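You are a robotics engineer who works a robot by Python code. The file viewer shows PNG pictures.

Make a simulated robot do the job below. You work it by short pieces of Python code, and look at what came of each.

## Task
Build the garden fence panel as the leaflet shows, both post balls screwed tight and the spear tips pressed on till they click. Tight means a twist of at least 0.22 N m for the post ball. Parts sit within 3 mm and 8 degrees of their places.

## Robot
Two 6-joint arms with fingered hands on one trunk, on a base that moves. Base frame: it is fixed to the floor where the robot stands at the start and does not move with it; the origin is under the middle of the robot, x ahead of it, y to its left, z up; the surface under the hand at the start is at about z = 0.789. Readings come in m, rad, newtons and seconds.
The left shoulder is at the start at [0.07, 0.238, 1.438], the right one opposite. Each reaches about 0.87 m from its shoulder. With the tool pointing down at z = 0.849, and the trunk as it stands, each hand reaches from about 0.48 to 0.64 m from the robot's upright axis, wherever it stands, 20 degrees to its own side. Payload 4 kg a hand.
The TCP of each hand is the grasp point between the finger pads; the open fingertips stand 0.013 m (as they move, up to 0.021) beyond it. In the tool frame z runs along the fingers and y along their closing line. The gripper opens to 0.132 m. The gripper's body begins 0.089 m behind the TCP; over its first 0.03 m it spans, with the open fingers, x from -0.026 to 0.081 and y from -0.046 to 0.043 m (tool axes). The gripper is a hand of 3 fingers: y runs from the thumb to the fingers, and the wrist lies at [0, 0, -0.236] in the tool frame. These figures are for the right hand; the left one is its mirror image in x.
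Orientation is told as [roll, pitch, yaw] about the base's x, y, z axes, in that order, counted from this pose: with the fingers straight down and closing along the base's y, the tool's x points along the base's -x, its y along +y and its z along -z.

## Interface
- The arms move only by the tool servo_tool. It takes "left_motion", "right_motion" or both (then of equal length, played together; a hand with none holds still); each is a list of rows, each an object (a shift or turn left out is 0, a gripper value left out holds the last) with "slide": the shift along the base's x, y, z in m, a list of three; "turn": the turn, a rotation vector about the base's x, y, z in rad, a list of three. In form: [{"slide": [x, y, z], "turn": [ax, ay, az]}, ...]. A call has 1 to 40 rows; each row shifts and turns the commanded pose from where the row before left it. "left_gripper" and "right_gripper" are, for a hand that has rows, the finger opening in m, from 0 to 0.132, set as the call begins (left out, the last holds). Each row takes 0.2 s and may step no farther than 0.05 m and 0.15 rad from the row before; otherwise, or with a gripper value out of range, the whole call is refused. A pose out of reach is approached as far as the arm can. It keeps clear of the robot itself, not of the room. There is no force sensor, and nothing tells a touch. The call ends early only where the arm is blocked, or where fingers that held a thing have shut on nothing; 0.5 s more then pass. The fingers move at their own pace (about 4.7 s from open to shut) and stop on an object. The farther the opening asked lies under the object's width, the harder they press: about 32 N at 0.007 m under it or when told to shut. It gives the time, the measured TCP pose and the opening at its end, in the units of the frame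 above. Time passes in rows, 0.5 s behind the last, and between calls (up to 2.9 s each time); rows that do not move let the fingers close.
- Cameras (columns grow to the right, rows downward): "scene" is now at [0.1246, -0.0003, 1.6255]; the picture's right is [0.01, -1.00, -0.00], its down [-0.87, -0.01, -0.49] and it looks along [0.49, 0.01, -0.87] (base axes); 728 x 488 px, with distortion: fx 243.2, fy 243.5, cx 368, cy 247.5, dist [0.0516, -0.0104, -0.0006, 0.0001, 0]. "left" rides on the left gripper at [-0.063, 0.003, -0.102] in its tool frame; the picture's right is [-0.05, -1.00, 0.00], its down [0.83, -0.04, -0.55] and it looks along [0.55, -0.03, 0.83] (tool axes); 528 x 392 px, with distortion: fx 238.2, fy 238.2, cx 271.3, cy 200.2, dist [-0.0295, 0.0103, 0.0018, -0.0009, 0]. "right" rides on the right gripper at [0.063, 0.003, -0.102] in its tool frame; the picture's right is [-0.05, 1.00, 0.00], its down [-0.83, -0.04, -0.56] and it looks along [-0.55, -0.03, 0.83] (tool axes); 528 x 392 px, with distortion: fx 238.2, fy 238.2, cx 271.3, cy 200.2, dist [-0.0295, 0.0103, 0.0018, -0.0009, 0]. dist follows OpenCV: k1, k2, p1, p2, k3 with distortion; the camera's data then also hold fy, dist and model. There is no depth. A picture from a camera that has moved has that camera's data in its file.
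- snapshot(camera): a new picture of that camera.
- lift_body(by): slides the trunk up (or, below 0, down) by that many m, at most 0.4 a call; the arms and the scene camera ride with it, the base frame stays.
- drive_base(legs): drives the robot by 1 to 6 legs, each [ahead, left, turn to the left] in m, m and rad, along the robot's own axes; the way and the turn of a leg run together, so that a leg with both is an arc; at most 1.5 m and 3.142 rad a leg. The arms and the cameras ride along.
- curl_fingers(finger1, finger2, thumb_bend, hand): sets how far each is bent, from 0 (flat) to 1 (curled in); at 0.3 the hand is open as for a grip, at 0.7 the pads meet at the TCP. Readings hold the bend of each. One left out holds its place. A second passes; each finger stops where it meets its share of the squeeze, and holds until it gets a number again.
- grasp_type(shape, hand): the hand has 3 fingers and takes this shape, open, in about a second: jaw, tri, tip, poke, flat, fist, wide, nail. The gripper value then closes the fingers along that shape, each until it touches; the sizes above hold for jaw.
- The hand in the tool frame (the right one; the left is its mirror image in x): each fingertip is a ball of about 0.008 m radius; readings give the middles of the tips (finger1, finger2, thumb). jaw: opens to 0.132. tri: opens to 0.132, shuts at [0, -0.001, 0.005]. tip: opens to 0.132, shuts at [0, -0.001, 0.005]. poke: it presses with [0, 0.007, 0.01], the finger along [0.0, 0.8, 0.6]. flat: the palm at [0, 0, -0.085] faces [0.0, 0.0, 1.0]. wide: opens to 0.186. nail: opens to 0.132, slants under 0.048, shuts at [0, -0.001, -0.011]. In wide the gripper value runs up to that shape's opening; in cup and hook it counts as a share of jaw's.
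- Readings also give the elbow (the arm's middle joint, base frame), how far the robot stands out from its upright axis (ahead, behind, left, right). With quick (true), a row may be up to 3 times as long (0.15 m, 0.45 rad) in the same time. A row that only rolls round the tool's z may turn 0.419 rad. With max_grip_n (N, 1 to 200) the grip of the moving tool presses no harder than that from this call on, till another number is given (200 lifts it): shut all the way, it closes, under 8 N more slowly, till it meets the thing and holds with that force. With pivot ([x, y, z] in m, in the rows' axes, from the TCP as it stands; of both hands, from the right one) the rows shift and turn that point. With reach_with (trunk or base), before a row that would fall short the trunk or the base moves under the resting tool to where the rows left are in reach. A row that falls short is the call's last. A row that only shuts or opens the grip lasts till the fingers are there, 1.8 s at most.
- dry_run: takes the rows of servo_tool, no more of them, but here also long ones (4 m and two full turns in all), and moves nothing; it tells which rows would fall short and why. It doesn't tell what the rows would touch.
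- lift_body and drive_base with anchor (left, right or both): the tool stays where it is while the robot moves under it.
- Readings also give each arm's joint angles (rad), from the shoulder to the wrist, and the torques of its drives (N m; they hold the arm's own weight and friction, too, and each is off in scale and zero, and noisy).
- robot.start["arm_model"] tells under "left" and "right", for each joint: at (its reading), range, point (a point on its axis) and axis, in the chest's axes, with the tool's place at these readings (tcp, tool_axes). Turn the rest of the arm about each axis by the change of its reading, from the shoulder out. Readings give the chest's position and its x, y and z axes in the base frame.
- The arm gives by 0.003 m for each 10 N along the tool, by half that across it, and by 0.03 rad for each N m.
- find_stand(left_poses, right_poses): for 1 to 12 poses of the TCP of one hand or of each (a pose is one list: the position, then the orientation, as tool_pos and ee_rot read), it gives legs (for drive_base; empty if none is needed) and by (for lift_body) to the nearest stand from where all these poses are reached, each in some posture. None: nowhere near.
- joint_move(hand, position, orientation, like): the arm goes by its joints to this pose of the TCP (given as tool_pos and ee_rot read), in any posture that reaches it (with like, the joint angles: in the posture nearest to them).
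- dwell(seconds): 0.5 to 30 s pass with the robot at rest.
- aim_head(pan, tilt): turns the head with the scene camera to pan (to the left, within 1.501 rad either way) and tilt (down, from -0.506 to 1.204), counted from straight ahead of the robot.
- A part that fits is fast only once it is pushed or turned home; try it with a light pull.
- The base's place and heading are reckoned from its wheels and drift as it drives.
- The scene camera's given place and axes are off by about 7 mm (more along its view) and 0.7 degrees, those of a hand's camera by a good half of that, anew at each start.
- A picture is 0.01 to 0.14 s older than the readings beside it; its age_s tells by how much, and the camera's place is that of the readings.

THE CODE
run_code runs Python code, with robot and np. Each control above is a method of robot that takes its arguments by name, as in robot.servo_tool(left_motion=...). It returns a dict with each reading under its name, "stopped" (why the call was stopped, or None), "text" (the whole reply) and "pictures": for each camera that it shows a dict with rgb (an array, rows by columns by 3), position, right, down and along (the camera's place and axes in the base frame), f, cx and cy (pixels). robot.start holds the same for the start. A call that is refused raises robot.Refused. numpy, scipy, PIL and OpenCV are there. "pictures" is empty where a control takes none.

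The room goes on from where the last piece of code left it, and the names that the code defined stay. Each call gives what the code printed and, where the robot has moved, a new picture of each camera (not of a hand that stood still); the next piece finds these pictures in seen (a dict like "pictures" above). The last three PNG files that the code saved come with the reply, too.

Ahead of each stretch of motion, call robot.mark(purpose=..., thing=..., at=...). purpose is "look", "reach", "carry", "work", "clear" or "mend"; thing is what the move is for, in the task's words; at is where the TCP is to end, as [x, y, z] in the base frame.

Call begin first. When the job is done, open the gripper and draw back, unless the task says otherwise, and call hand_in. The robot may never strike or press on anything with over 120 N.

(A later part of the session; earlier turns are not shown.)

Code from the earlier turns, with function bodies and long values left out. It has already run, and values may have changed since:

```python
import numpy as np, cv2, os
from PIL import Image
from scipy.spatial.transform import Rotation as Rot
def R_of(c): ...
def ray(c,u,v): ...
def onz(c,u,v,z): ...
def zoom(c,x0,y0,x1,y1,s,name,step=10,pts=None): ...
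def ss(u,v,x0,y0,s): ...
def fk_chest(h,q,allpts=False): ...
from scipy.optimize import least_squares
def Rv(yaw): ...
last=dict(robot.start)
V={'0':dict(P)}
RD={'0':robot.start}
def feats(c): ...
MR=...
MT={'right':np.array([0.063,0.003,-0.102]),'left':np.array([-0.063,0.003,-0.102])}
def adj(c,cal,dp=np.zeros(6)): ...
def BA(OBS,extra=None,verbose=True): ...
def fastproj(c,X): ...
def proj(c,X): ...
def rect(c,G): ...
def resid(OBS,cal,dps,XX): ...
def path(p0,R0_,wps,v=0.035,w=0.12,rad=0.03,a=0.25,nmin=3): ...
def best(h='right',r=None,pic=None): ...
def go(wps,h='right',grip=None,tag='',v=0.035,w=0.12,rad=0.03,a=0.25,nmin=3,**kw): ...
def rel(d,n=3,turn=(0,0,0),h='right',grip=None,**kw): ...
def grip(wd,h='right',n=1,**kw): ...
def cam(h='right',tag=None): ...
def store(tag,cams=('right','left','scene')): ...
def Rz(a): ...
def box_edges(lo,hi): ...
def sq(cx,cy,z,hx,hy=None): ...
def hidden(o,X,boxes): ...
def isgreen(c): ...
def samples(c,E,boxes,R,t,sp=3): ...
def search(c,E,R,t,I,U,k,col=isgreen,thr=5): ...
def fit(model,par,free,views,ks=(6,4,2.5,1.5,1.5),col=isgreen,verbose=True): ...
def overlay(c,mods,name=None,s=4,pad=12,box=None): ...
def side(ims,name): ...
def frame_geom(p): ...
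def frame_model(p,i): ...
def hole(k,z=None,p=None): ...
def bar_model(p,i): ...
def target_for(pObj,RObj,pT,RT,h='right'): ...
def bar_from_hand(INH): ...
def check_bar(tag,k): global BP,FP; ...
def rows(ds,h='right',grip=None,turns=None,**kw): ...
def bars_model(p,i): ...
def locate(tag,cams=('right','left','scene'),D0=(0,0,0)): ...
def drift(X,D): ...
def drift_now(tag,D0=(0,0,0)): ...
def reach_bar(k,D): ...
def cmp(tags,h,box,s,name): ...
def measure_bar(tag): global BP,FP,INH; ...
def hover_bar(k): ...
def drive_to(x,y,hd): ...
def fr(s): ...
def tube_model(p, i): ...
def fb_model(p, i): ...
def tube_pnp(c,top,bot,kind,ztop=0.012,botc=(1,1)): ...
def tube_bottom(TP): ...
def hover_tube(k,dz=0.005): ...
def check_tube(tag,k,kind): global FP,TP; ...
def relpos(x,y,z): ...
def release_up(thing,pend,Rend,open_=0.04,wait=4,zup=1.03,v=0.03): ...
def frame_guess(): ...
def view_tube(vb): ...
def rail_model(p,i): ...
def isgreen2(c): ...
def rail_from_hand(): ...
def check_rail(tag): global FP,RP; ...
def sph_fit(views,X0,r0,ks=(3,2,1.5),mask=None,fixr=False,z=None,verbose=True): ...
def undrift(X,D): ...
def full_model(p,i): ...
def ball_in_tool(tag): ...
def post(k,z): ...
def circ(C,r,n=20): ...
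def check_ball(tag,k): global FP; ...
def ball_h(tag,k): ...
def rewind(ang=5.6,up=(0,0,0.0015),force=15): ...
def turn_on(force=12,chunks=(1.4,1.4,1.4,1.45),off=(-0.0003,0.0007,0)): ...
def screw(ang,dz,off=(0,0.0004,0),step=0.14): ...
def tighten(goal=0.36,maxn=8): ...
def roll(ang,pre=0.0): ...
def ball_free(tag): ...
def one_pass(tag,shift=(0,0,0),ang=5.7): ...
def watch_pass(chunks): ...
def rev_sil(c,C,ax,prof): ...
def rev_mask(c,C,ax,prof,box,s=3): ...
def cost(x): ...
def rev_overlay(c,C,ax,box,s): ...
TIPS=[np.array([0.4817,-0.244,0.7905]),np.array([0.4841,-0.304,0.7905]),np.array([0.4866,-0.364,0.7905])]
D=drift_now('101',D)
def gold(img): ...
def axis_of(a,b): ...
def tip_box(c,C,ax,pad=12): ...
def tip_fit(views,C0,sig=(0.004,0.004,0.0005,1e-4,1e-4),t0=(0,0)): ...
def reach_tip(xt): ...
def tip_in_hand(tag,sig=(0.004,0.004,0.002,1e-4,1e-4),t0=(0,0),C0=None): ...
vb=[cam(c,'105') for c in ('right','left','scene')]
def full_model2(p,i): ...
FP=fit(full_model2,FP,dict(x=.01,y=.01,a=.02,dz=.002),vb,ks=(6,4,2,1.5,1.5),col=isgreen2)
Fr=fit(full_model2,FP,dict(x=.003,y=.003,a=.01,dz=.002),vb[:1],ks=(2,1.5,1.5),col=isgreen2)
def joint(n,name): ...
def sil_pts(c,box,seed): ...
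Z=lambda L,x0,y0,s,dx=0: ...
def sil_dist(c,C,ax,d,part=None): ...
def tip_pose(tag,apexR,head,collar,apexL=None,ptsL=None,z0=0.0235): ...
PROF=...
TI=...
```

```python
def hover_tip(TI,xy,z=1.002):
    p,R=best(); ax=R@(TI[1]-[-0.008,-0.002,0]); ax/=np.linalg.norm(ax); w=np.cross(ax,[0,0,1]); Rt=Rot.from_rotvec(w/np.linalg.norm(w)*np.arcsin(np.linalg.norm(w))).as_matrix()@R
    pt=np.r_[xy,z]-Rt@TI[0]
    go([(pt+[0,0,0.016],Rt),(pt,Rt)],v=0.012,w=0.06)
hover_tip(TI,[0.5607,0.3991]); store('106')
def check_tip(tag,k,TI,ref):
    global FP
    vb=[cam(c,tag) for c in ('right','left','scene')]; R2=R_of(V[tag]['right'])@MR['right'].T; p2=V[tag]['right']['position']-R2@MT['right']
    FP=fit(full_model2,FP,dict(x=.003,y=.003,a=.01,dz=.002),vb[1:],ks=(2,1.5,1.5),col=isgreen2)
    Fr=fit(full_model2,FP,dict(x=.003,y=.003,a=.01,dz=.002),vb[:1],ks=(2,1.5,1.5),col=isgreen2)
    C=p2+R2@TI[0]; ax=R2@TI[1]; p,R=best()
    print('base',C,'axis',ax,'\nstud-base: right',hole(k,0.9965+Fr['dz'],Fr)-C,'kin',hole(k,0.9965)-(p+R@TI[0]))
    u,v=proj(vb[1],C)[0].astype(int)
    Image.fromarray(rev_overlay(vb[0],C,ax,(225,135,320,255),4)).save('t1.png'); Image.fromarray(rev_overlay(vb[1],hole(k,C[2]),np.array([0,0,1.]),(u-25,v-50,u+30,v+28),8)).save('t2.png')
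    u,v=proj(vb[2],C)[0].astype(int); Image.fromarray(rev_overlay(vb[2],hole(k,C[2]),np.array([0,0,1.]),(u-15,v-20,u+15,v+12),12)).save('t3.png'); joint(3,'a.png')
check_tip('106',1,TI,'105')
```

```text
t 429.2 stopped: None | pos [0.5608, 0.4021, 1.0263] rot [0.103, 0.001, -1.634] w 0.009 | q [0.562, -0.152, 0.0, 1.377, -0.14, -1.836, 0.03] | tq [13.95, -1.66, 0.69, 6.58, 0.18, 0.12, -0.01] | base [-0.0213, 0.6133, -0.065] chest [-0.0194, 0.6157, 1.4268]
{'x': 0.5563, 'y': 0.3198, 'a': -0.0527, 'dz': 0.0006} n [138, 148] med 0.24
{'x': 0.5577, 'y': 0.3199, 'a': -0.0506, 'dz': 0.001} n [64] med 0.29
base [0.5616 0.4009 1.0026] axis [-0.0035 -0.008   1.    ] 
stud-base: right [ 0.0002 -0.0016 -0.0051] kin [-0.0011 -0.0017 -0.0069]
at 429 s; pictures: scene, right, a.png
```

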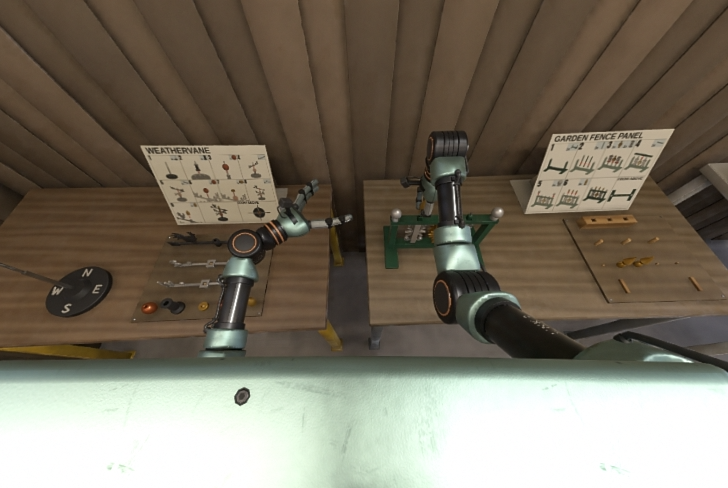

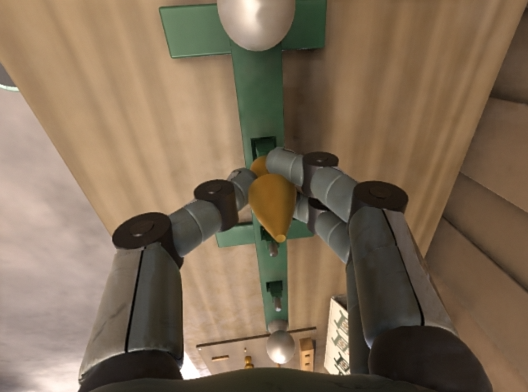

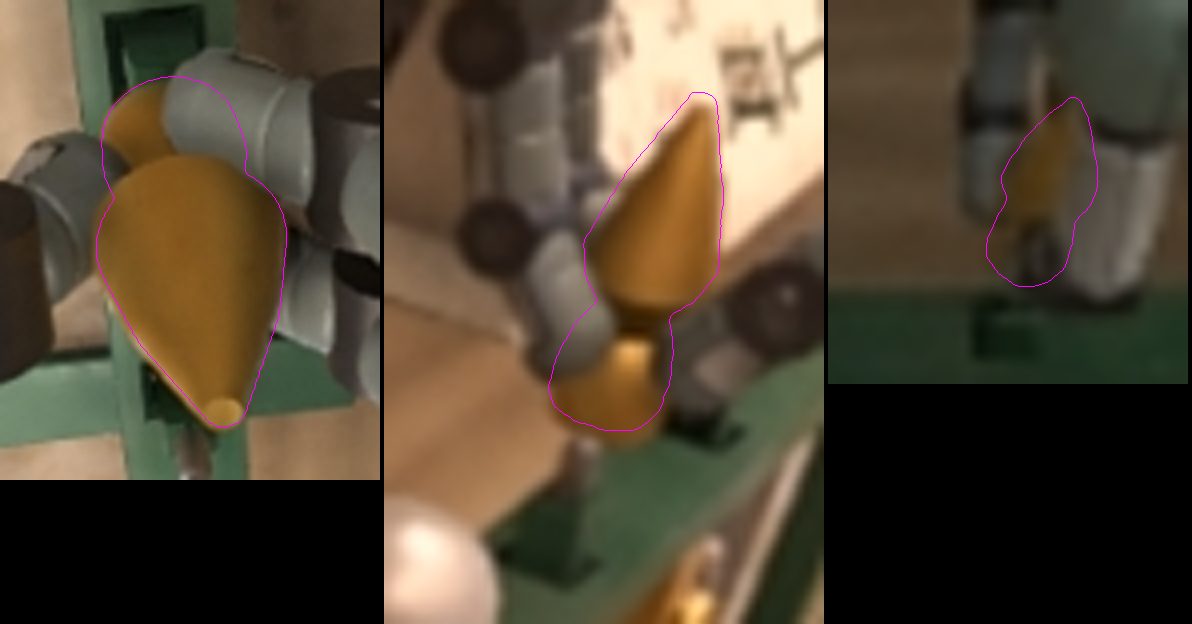

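```python
rows([[0.0002,-0.0014,-0.001]]+[[0,0,-0.002]]*6)
store('107'); cmp(('106','107'),'right',(225,135,320,255),3,'b.png'); cmp(('106','107'),'left',(340,105,400,190),6,'a.png')
```

```text
t 430.8 stopped: None | pos [0.5606, 0.4015, 1.0145] rot [0.105, 0.002, -1.634] w 0.0084 | q [0.552, -0.147, 0.0, 1.356, -0.133, -1.803, 0.031] | tq [10.67, -1.21, 0.63, 5.26, -0.27, -0.11, -0.02] | base [-0.0213, 0.6133, -0.065] chest [-0.0196, 0.6156, 1.4274]
at 431 s; pictures: scene, right, b.png, a.png
```

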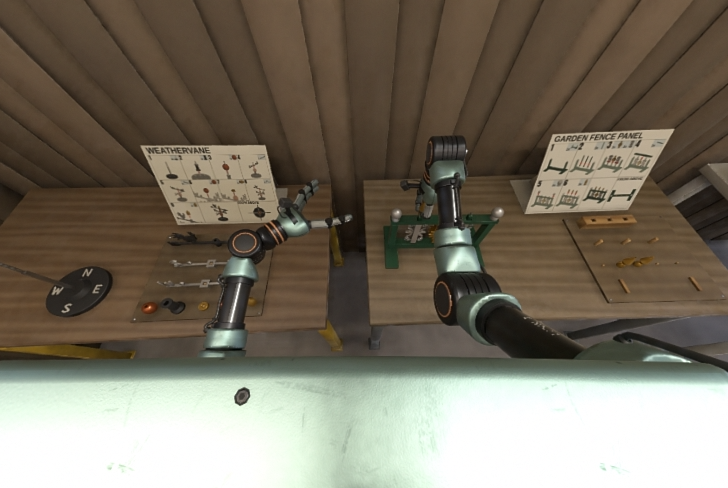

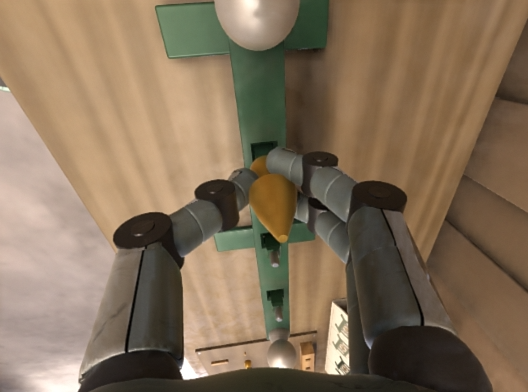

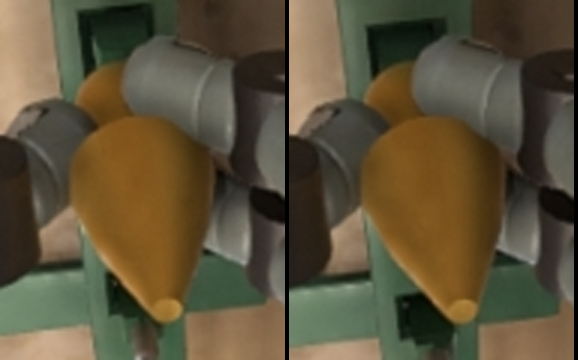

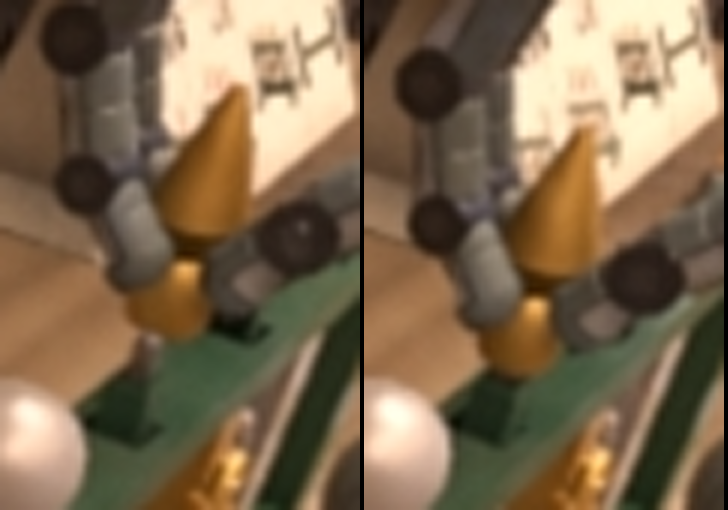

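```python
robot.mark(purpose='work',thing='first spear tip',at=[0.5606,0.4015,1.005])
def force(r,ref):
    """force on the hand (base axes) from the drive torques, against a free reading"""
    q=np.array(r['right_joint angles']); idx=[0,1,3,4,5]; J=np.array([(fk_chest('right',q+1e-4*np.eye(7)[i])[0]-fk_chest('right',q)[0])/1e-4 for i in idx])
    w=1/np.array([0.5,0.5,0.3,0.1,0.1]); dt=(np.array(r['right_joint torques'])-ref)[idx]
    return (Rz(r['robot x, y, heading'][2])@-np.linalg.lstsq(J*w[:,None],dt*w,rcond=None)[0]).round(1)
REF=np.array(RD['106']['right_joint torques'])*[0.98,1,1,1,0.6,0.6,1]
print(force(last,REF))
rows([[0,0,0]]*3+[[0,0.0002,-0.0015],[0,0,-0.0015]],grip=0.0,max_grip_n=32); print(force(last,REF)); store('108')
rows([[0,0,-0.0015]]*2); print(force(last,REF)); store('109')
cmp(('107','108','109'),'right',(225,135,320,255),3,'b.png'); cmp(('107','108','109'),'left',(340,115,400,190),6,'a.png')
```

```text
[0.4 1.3 4.6]
t 432.0 stopped: None | pos [0.5601, 0.4012, 1.0137] rot [0.108, 0.001, -1.633] w 0.0089 | q [0.552, -0.145, 0.0, 1.353, -0.131, -1.798, 0.031] | tq [9.41, 0.37, 0.63, 4.11, -0.46, -0.29, -0.02] | base [-0.0213, 0.6133, -0.065] chest [-0.0213, 0.6159, 1.4277]
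[0.8 2.5 7.5]
t 432.6 stopped: None | pos [0.5602, 0.4011, 1.0129] rot [0.109, 0.002, -1.635] w 0.0089 | q [0.55, -0.147, 0.0, 1.351, -0.133, -1.791, 0.033] | tq [8.62, -0.91, 0.62, 2.77, -0.11, -0.25, 0.02] | base [-0.0213, 0.6133, -0.065] chest [-0.0226, 0.6164, 1.4278]
[ 0.1  0.8 10.6]
at 433 s; pictures: scene, b.png, a.png
```

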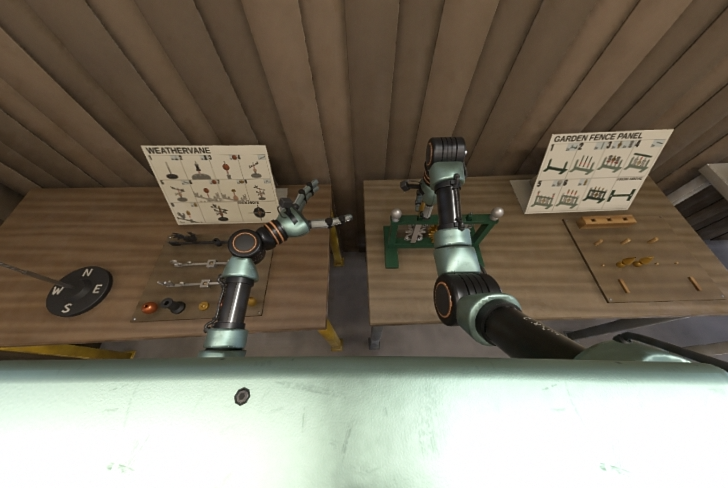

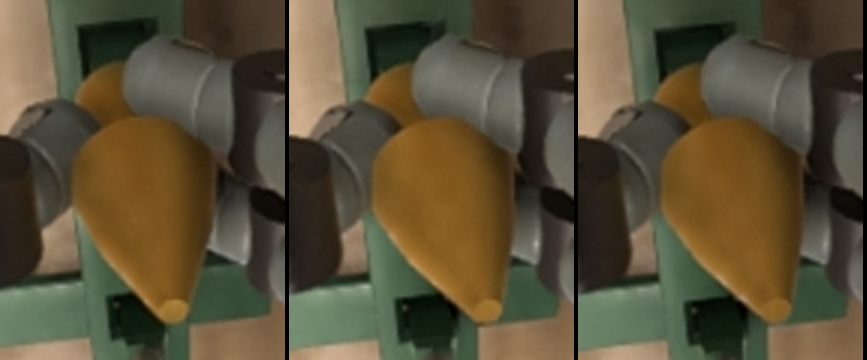

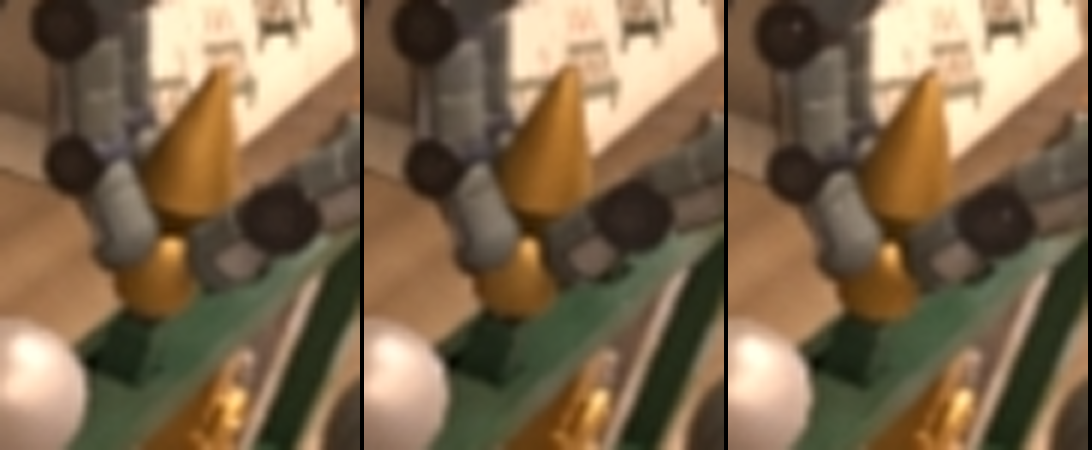

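```python
rows([[-0.0008,0,-0.0015]]*2); print(force(last,REF)); store('110')
rows([[0,0,-0.0015]]*2); print(force(last,REF)); store('111')
cmp(('109','110','111'),'right',(225,135,320,255),3,'b.png'); cmp(('109','110','111'),'left',(340,115,400,190),6,'a.png')
```

```text
t 433.3 stopped: None | pos [0.5599, 0.4015, 1.0093] rot [0.109, 0.002, -1.635] w 0.0089 | q [0.545, -0.145, 0.0, 1.349, -0.133, -1.784, 0.033] | tq [8.42, -1.12, 0.69, 3.5, -0.2, -0.31, -0.01] | base [-0.0213, 0.6133, -0.065] chest [-0.0214, 0.6158, 1.4273]
[0.6 1.1 9.2]
t 433.9 stopped: None | pos [0.5604, 0.4015, 1.0091] rot [0.115, 0.002, -1.635] w 0.0089 | q [0.545, -0.145, 0.0, 1.344, -0.133, -1.777, 0.033] | tq [6.48, -0.51, 0.64, 1.24, 0.04, -0.32, 0.05] | base [-0.0212, 0.6133, -0.065] chest [-0.0223, 0.6152, 1.4275]
[-0.2  0.4 15.1]
at 434 s; pictures: scene, right, b.png, a.png
```

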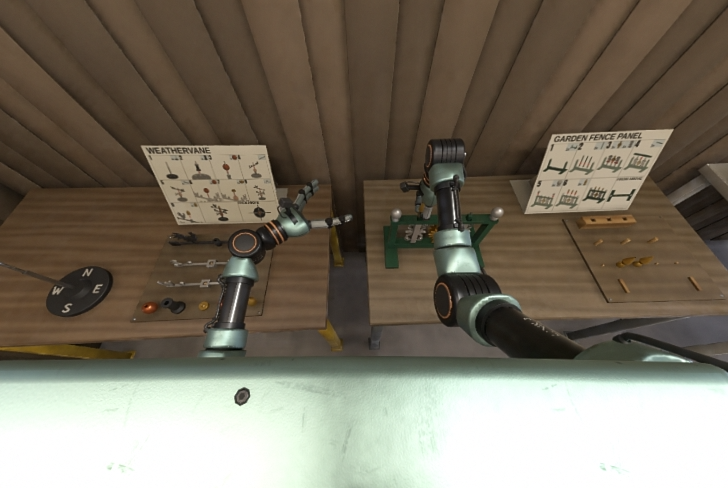

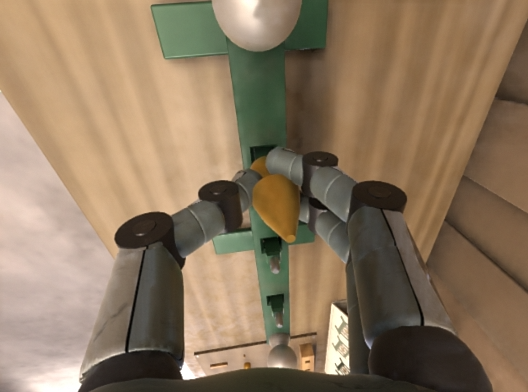

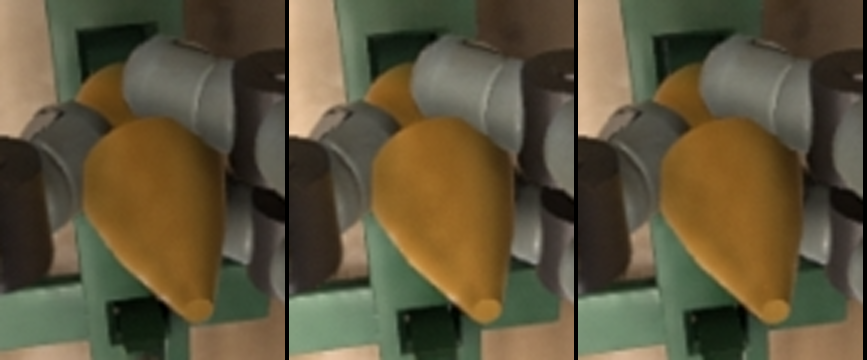

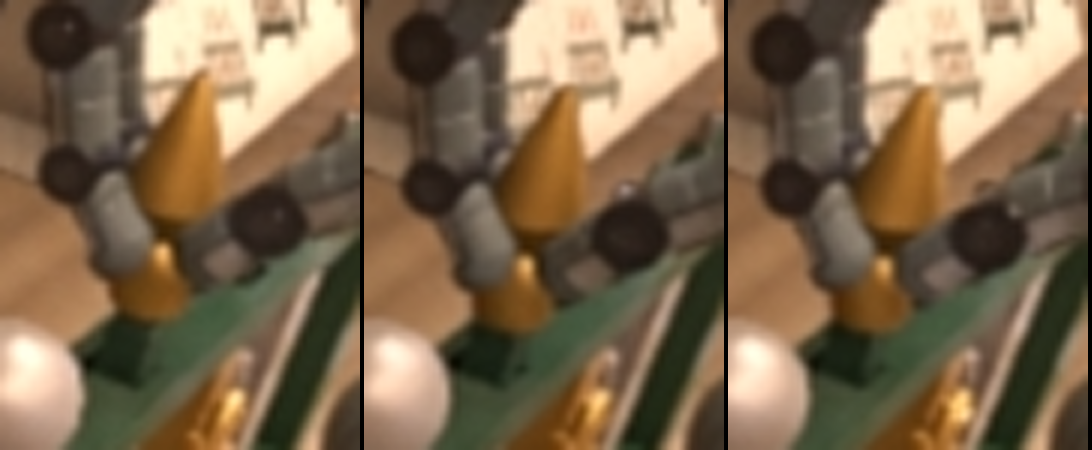

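```python
def on_axis(c,uv,X0):
    o,d=ray(c,*uv); s=((X0-o)[:2]@d[:2])/(d[:2]@d[:2]); return o+s*d
c=cam('right','3'); X0=np.array([0.6595,-0.265,0])
print('stud top',on_axis(c,ss(237,56,205,100,4),X0),'stud foot front',on_axis(c,ss(243,171,205,100,4),X0-[0.0035,0,0]),'top face back edge',on_axis(c,ss(280,136,205,100,4),X0+[0.005,0,0]))
c=cam('left','111'); F=fit(full_model2,FP,dict(x=.002,y=.001,a=.005,dz=.003),[c],ks=(1.5,1.5),col=isgreen2)
print('apex',on_axis(c,ss(930-728,90,340,115,6),hole(1,0,F))-hole(1,F['dz'],F))
c5=cam('left','105'); F5=fit(full_model2,FP,dict(x=.002,y=.001,a=.005,dz=.003),[c5],ks=(1.5,1.5),col=isgreen2)
print('stud top',on_axis(c5,ss(747-504,647,335,80,8),hole(1,0,F5))-hole(1,F5['dz'],F5))
zs=(0.9663,0.975,0.980,0.985,0.99,0.995)
zoom(c5,345,150,385,185,14,'t1.png',pts=proj(c5,[hole(1,z+F5['dz'],F5) for z in zs]))
Image.fromarray(rev_overlay(c,hole(1,0.9815+F['dz'],F),np.array([0,0,1.]),(345,122,385,185),12)).save('t2.png'); joint(2,'a.png')
```

```text
stud top [ 0.6595 -0.2654  0.9936] stud foot front [ 0.6561 -0.2656  0.9817] top face back edge [ 0.6647 -0.2695  0.9814]
{'x': 0.5556, 'y': 0.3201, 'a': -0.0505, 'dz': 0.0034} n [127] med 0.19
apex [0.0018 0.0004 1.0426]
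{'x': 0.5554, 'y': 0.3215, 'a': -0.05, 'dz': 0.0009} n [142] med 0.29
stud top [0.0005 0.0001 0.9948]
at 434 s; pictures: a.png
```

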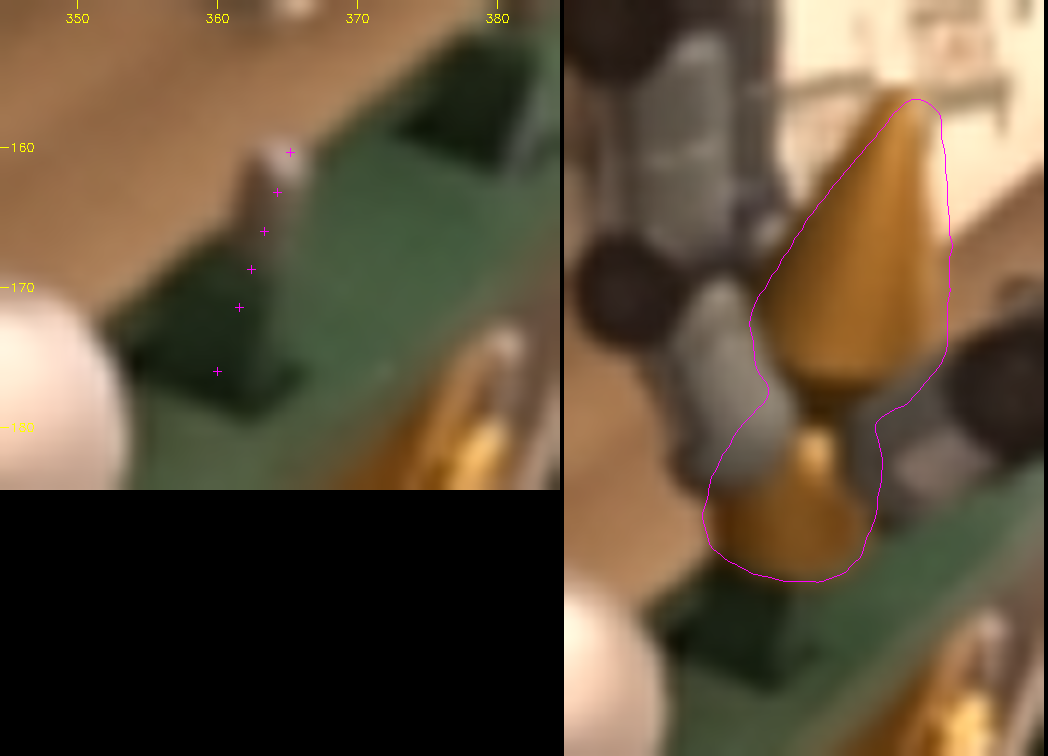

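```python
rows([[0,0,0.003],[0,0,0.003],[0,0,0.002],[0,0,0.0015],[0,0,0.001]]); print(force(last,REF)); store('112')
cmp(('111','112'),'right',(225,135,320,255),3,'b.png'); cmp(('111','112'),'left',(340,115,400,190),8,'a.png')
```

```text
t 435.4 stopped: None | pos [0.5605, 0.4005, 1.0111] rot [0.105, 0.002, -1.634] w 0.0081 | q [0.545, -0.147, 0.0, 1.358, -0.133, -1.796, 0.031] | tq [13.8, -1.0, 0.64, 7.04, -0.42, -0.58, 0.0] | base [-0.0212, 0.6133, -0.065] chest [-0.0176, 0.6167, 1.4285]
[ 3.2  2.  -2.7]
at 435 s; pictures: scene, b.png, a.png
```

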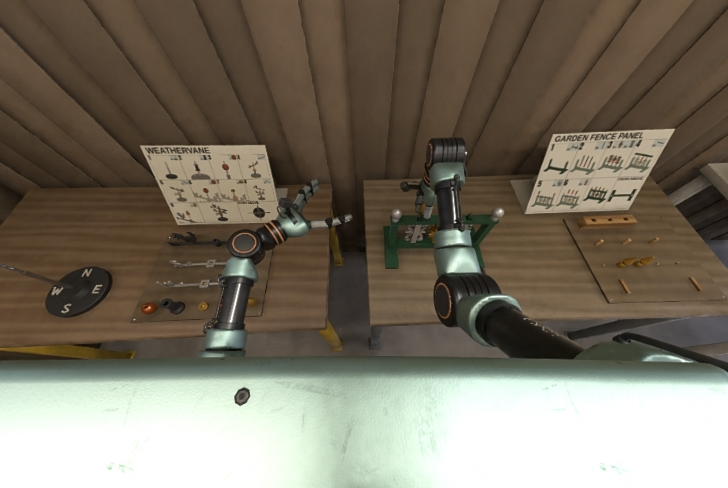

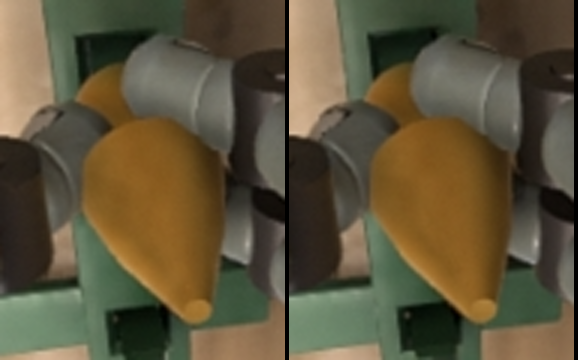

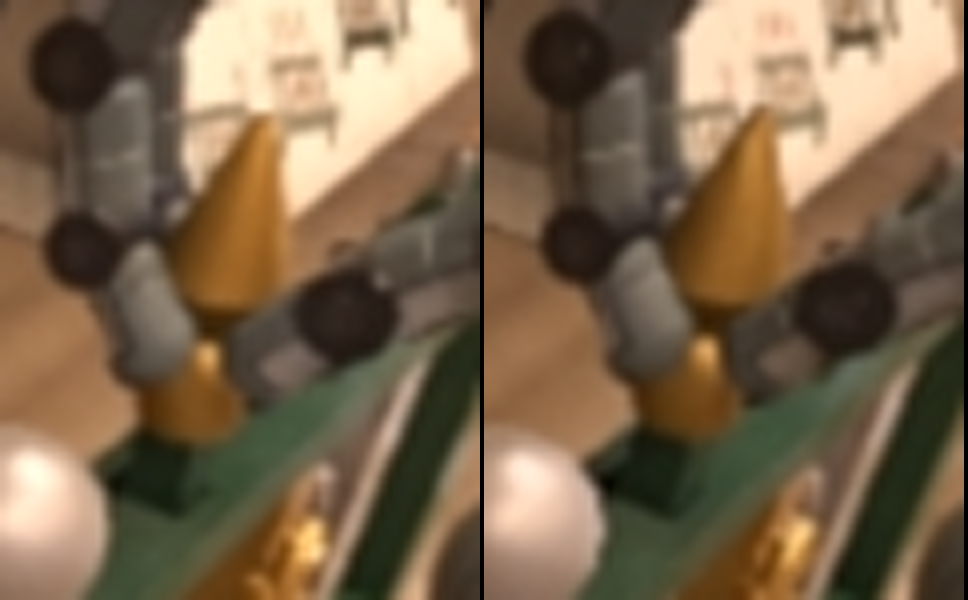

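```python
rows([[0.0005,0.0003,0.002]]*2); print(force(last,REF)); store('113')
cmp(('109','111','113'),'right',(235,125,295,185),6,'b.png'); cmp(('109','111','113'),'left',(345,145,385,185),10,'a.png')
```

```text
t 436.1 stopped: None | pos [0.5588, 0.401, 1.0145] rot [0.105, 0.002, -1.634] w 0.0082 | q [0.546, -0.147, 0.0, 1.365, -0.133, -1.805, 0.031] | tq [14.1, -1.35, 0.74, 6.74, -0.39, -0.52, -0.01] | base [-0.0213, 0.6133, -0.065] chest [-0.0178, 0.6168, 1.4285]
[ 2.8  1.7 -2.3]
at 436 s; pictures: scene, right, b.png, a.png
```

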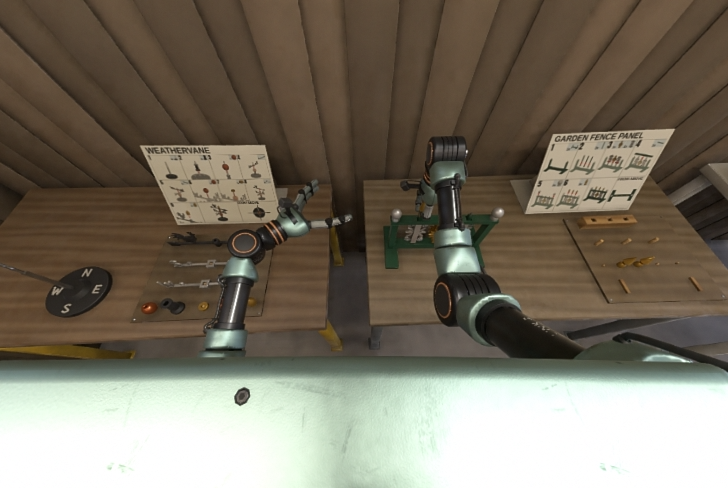

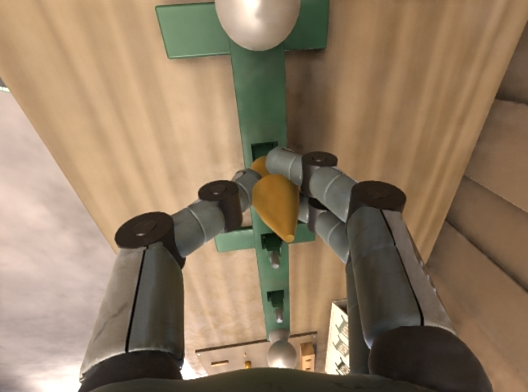

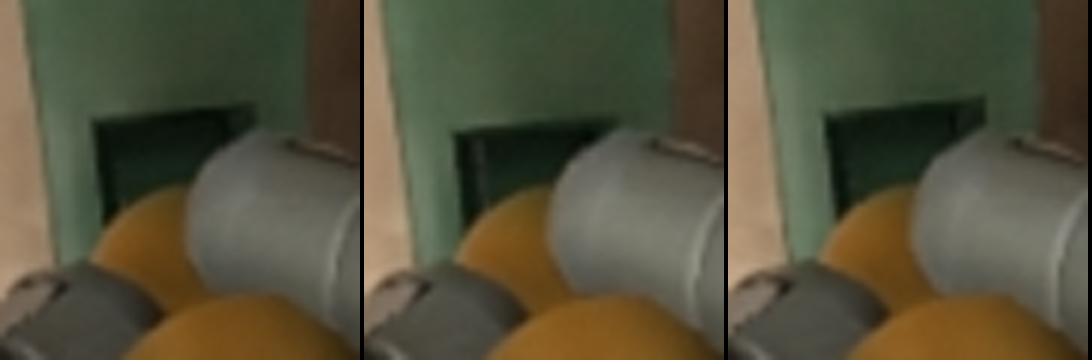

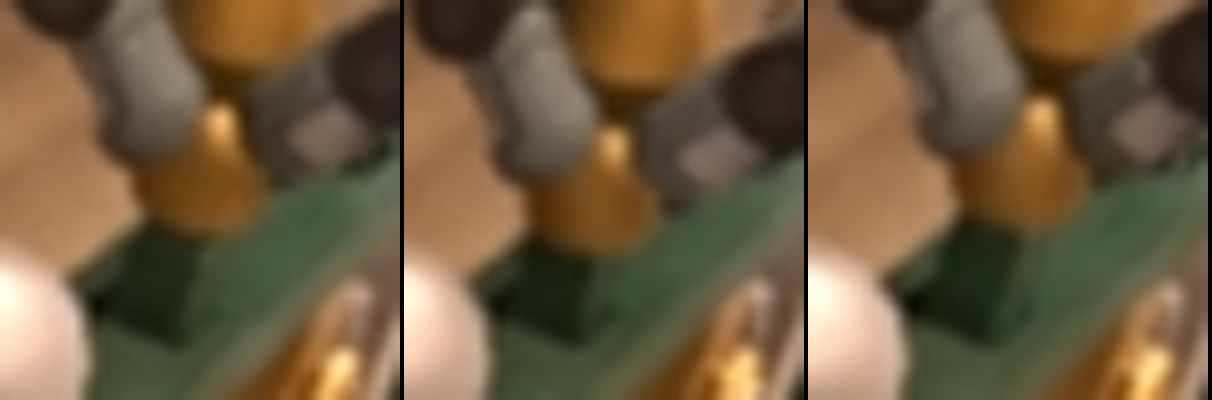

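```python
rows([[0,0,-0.002]]*2); print(force(last,REF)); store('114')
rows([[0,0,-0.002]]*2); print(force(last,REF)); store('115')
def apex_h(tag,k,show_=True):
    c=cam('left',tag); F=fit(full_model2,FP,dict(x=.002,y=.001,a=.005,dz=.003),[c],ks=(1.5,1.5),col=isgreen2,verbose=False)
    C=hole(k,0.9828+F['dz'],F); u,v=proj(c,C)[0].astype(int); return rev_overlay(c,C,np.array([0,0,1.]),(u-18,v-48,u+26,v+16),7)
side([apex_h(t,1) for t in ('109','111','114','115')],'a.png')
```

```text
t 437.0 stopped: None | pos [0.5595, 0.4019, 1.0111] rot [0.101, 0.0, -1.635] w 0.0081 | q [0.55, -0.145, 0.0, 1.351, -0.131, -1.796, 0.033] | tq [13.57, -0.46, 0.69, 6.28, -0.38, 0.01, 0.01] | base [-0.0213, 0.6133, -0.065] chest [-0.0206, 0.616, 1.4272]
[0.2 2.  0.6]
t 437.5 stopped: None | pos [0.5604, 0.4014, 1.0085] rot [0.103, 0.0, -1.635] w 0.0081 | q [0.546, -0.147, 0.0, 1.349, -0.134, -1.789, 0.033] | tq [11.37, -1.99, 0.76, 5.67, -0.2, 0.0, 0.01] | base [-0.0213, 0.6133, -0.065] chest [-0.0205, 0.6158, 1.4272]
[0.  0.9 3.4]
at 438 s; pictures: scene, right, a.png
```

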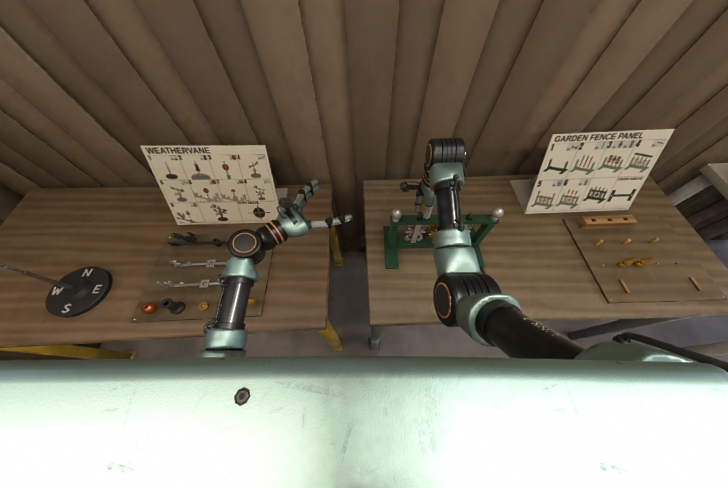

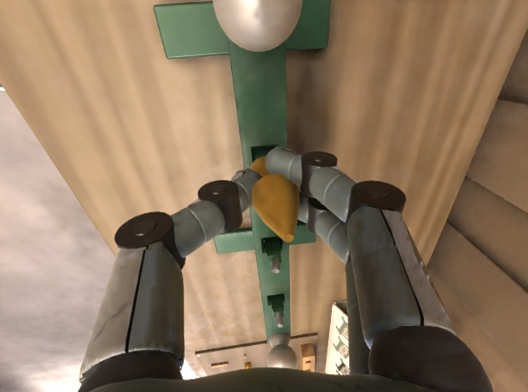

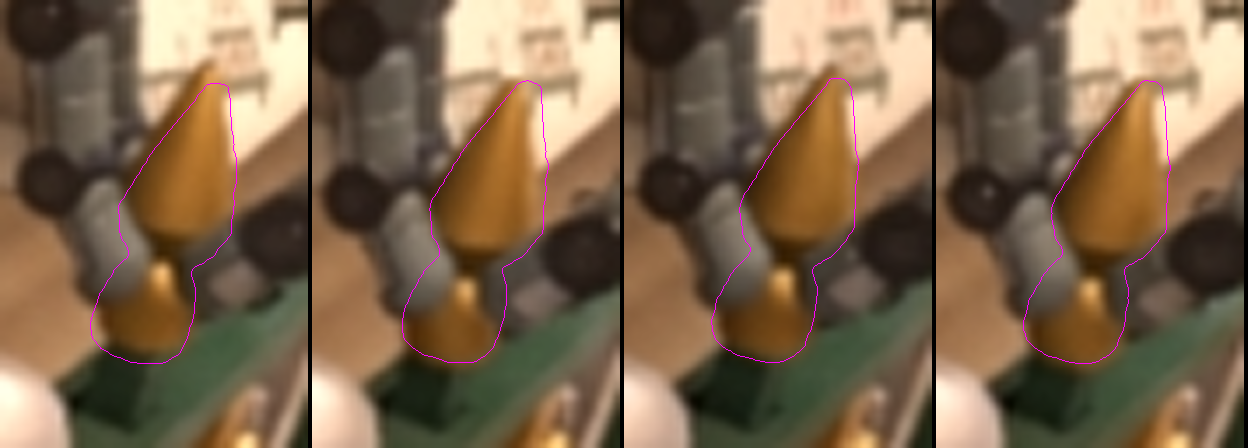

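```python
rows([[0,0,-0.0035]]*4); print(force(last,REF)); store('116')
side([apex_h(t,1) for t in ('115','116')],'a.png'); cmp(('115','116'),'right',(225,125,320,255),4,'b.png')
```

```text
t 438.7 stopped: None | pos [0.561, 0.4016, 1.0079] rot [0.124, 0.003, -1.635] w 0.0097 | q [0.546, -0.145, 0.0, 1.335, -0.133, -1.761, 0.035] | tq [0.82, -0.76, 0.77, -2.23, 0.09, -0.44, -0.02] | base [-0.0213, 0.6133, -0.065] chest [-0.0242, 0.6173, 1.428]
[-1.1 -0.  26. ]
at 439 s; pictures: scene, a.png, b.png
```

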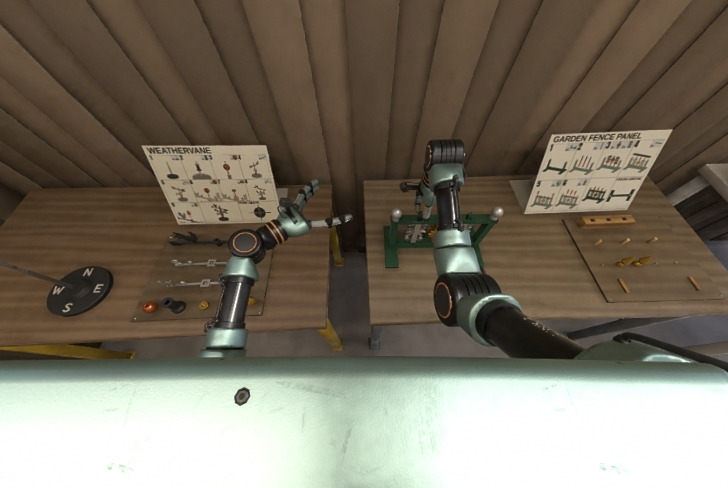

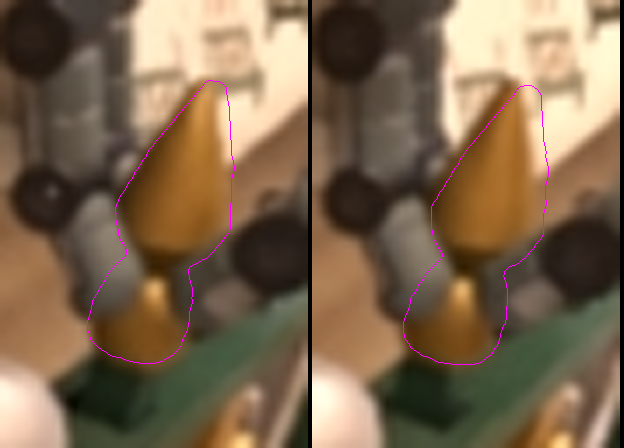

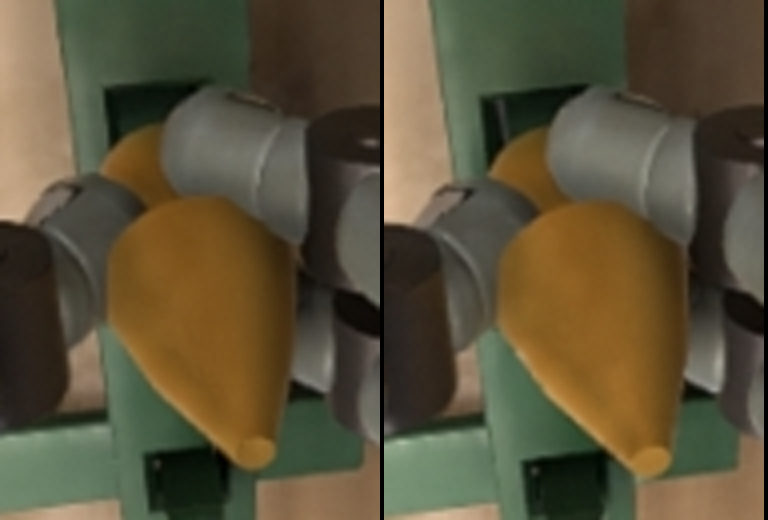

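```python
import inspect
pend=relpos(0.585,-0.29,1.045)
robot.mark(purpose='clear',thing='first spear tip',at=list(map(float,pend)))
rows([[0,0,0.005]]*3); print(force(last,REF))
store('110'); Image.fromarray(apex_h('110',1)).save('a.png')
p,R=best(); print(p,pend)
```

```text
t 439.5 stopped: None | pos [0.5595, 0.4006, 1.0083] rot [0.106, 0.003, -1.635] w 0.0096 | q [0.545, -0.145, 0.0, 1.353, -0.131, -1.787, 0.031] | tq [12.03, -0.07, 0.68, 5.92, -0.44, -0.29, -0.05] | base [-0.0212, 0.6133, -0.065] chest [-0.019, 0.6156, 1.4274]
[1.4 2.3 1.8]
[0.5595 0.4004 1.0081] [0.5436 0.2859 1.045 ]
at 439 s; pictures: scene, a.png
```

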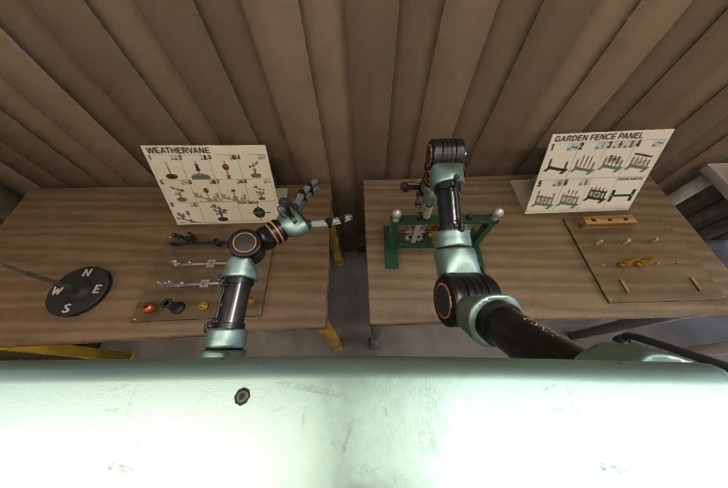

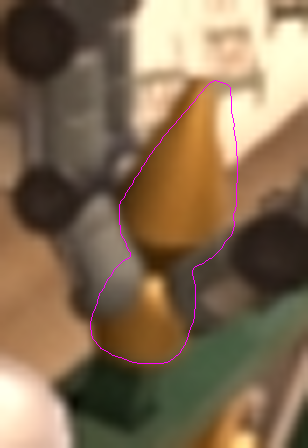

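```python
release_up('first spear tip',pend,Rv(-1.63),open_=0.046,wait=5,zup=1.048)
store('111'); Image.fromarray(apex_h('111',1)).save('a.png')
```

```text
t 443.9 stopped: None | pos [0.5432, 0.2871, 1.0448] rot [-0.001, 0.002, -1.634] w 0.0463 | q [0.627, 0.126, 0.0, 1.339, 0.112, -1.963, -0.033] | tq [13.76, 1.44, 0.58, 6.09, 0.02, 0.1, 0.02] | base [-0.0213, 0.6133, -0.065] chest [-0.0201, 0.6148, 1.4283]
at 444 s; pictures: scene, right, a.png
```

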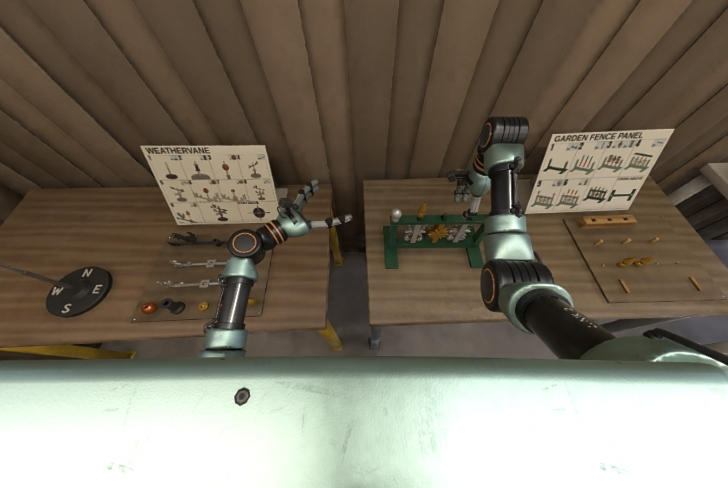

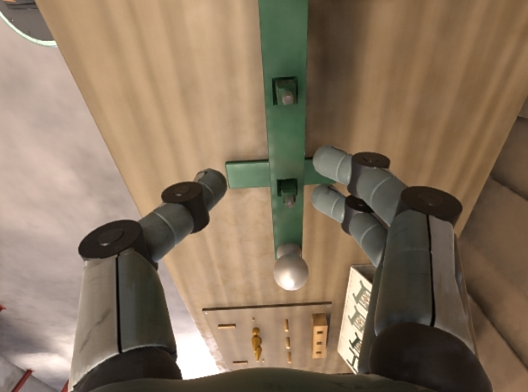

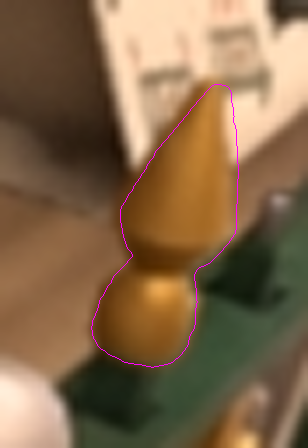

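```python
t=drift(TIPS[1],D)
robot.mark(purpose='reach',thing='second spear tip',at=[float(t[0]),float(t[1]),0.8145])
drive_to(-0.04,-0.02,-0.06)
store('112'); D=drift_now('112',D); print(D)
xt=tip_fit([cam('right','112')],drift(TIPS[1],D)); print(drift(TIPS[1],D))
c=cam('right','112'); u,v=proj(c,xt[:3])[0].astype(int)
Image.fromarray(rev_overlay(c,xt[:3],np.array([0,0,1.]),(u-50,v-50,u+50,v+60),5)).save('a.png')
```

```text
t 447.9 stopped: None | pos [0.5154, -0.3386, 1.0441] rot [0.0, 0.002, -1.646] w 0.0463 | q [0.627, 0.126, 0.0, 1.339, 0.112, -1.963, -0.033] | tq [14.25, 2.22, 0.71, 6.54, 0.16, 0.0, 0.03] | base [-0.048, -0.0052, -0.078] chest [-0.0427, -0.0037, 1.4264]
drift [-0.0475 -0.0474 -0.0612] [56] 0.07887143123696916
drift [-0.0474 -0.047  -0.0605] [53] 0.06871332566186084
[-0.0474 -0.0475 -0.0614]
tip [ 0.435  -0.3418  0.7904  0.      0.    ] 9.9
[ 0.4366 -0.3444  0.7905]
at 448 s; pictures: scene, right, left, a.png
```

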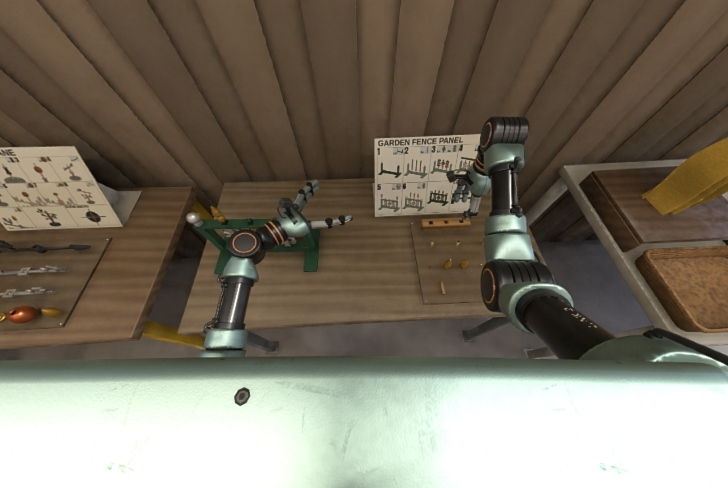

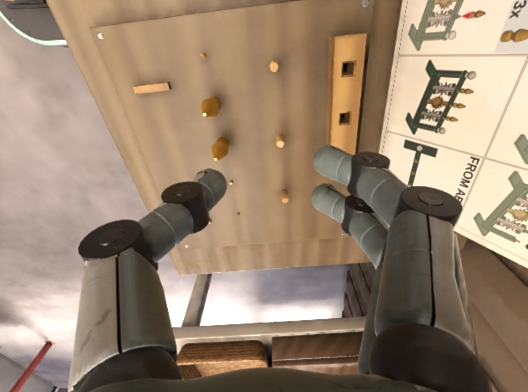

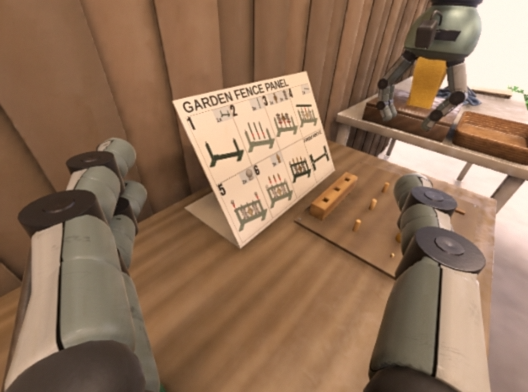

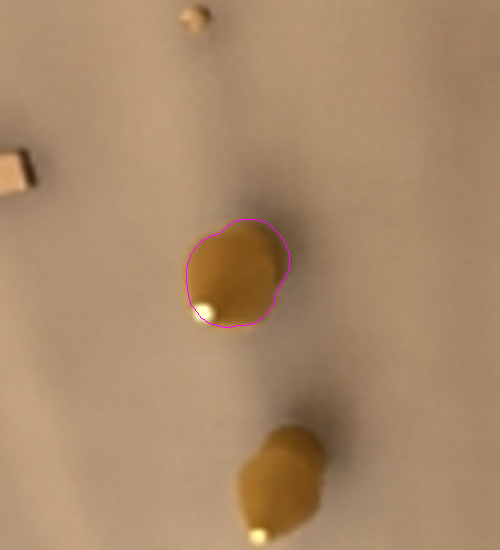

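```python
robot.mark(purpose='reach',thing='second spear tip',at=[float(xt[0]),float(xt[1]),0.8145])
reach_tip(xt); store('113')
x,im=tip_in_hand('113',sig=(0.004,0.004,0.0002,1e-4,1e-4),C0=np.array([-0.001,0.0015,0.0232])); Image.fromarray(im).save('a.png')
cmp(['102','113'],'right',(205,130,340,265),4,'b.png')
```

```text
t 450.6 stopped: None | pos [0.433, -0.3412, 0.8151] rot [0.002, 0.0, -1.646] w 0.0463 | q [0.312, 0.126, 0.0, 1.087, 0.122, -1.401, -0.061] | tq [10.01, 1.87, 0.72, 6.54, 0.09, 0.03, 0.01] | base [-0.048, -0.0053, -0.078] chest [-0.0446, -0.0032, 1.4279]
tip [ 0.4332 -0.3419  0.7902  0.     -0.    ] 512.8
in tool [0.0009 0.0017 0.0233] [ 0.0001  0.0022 -1.    ]
at 451 s; pictures: scene, right, a.png, b.png
```

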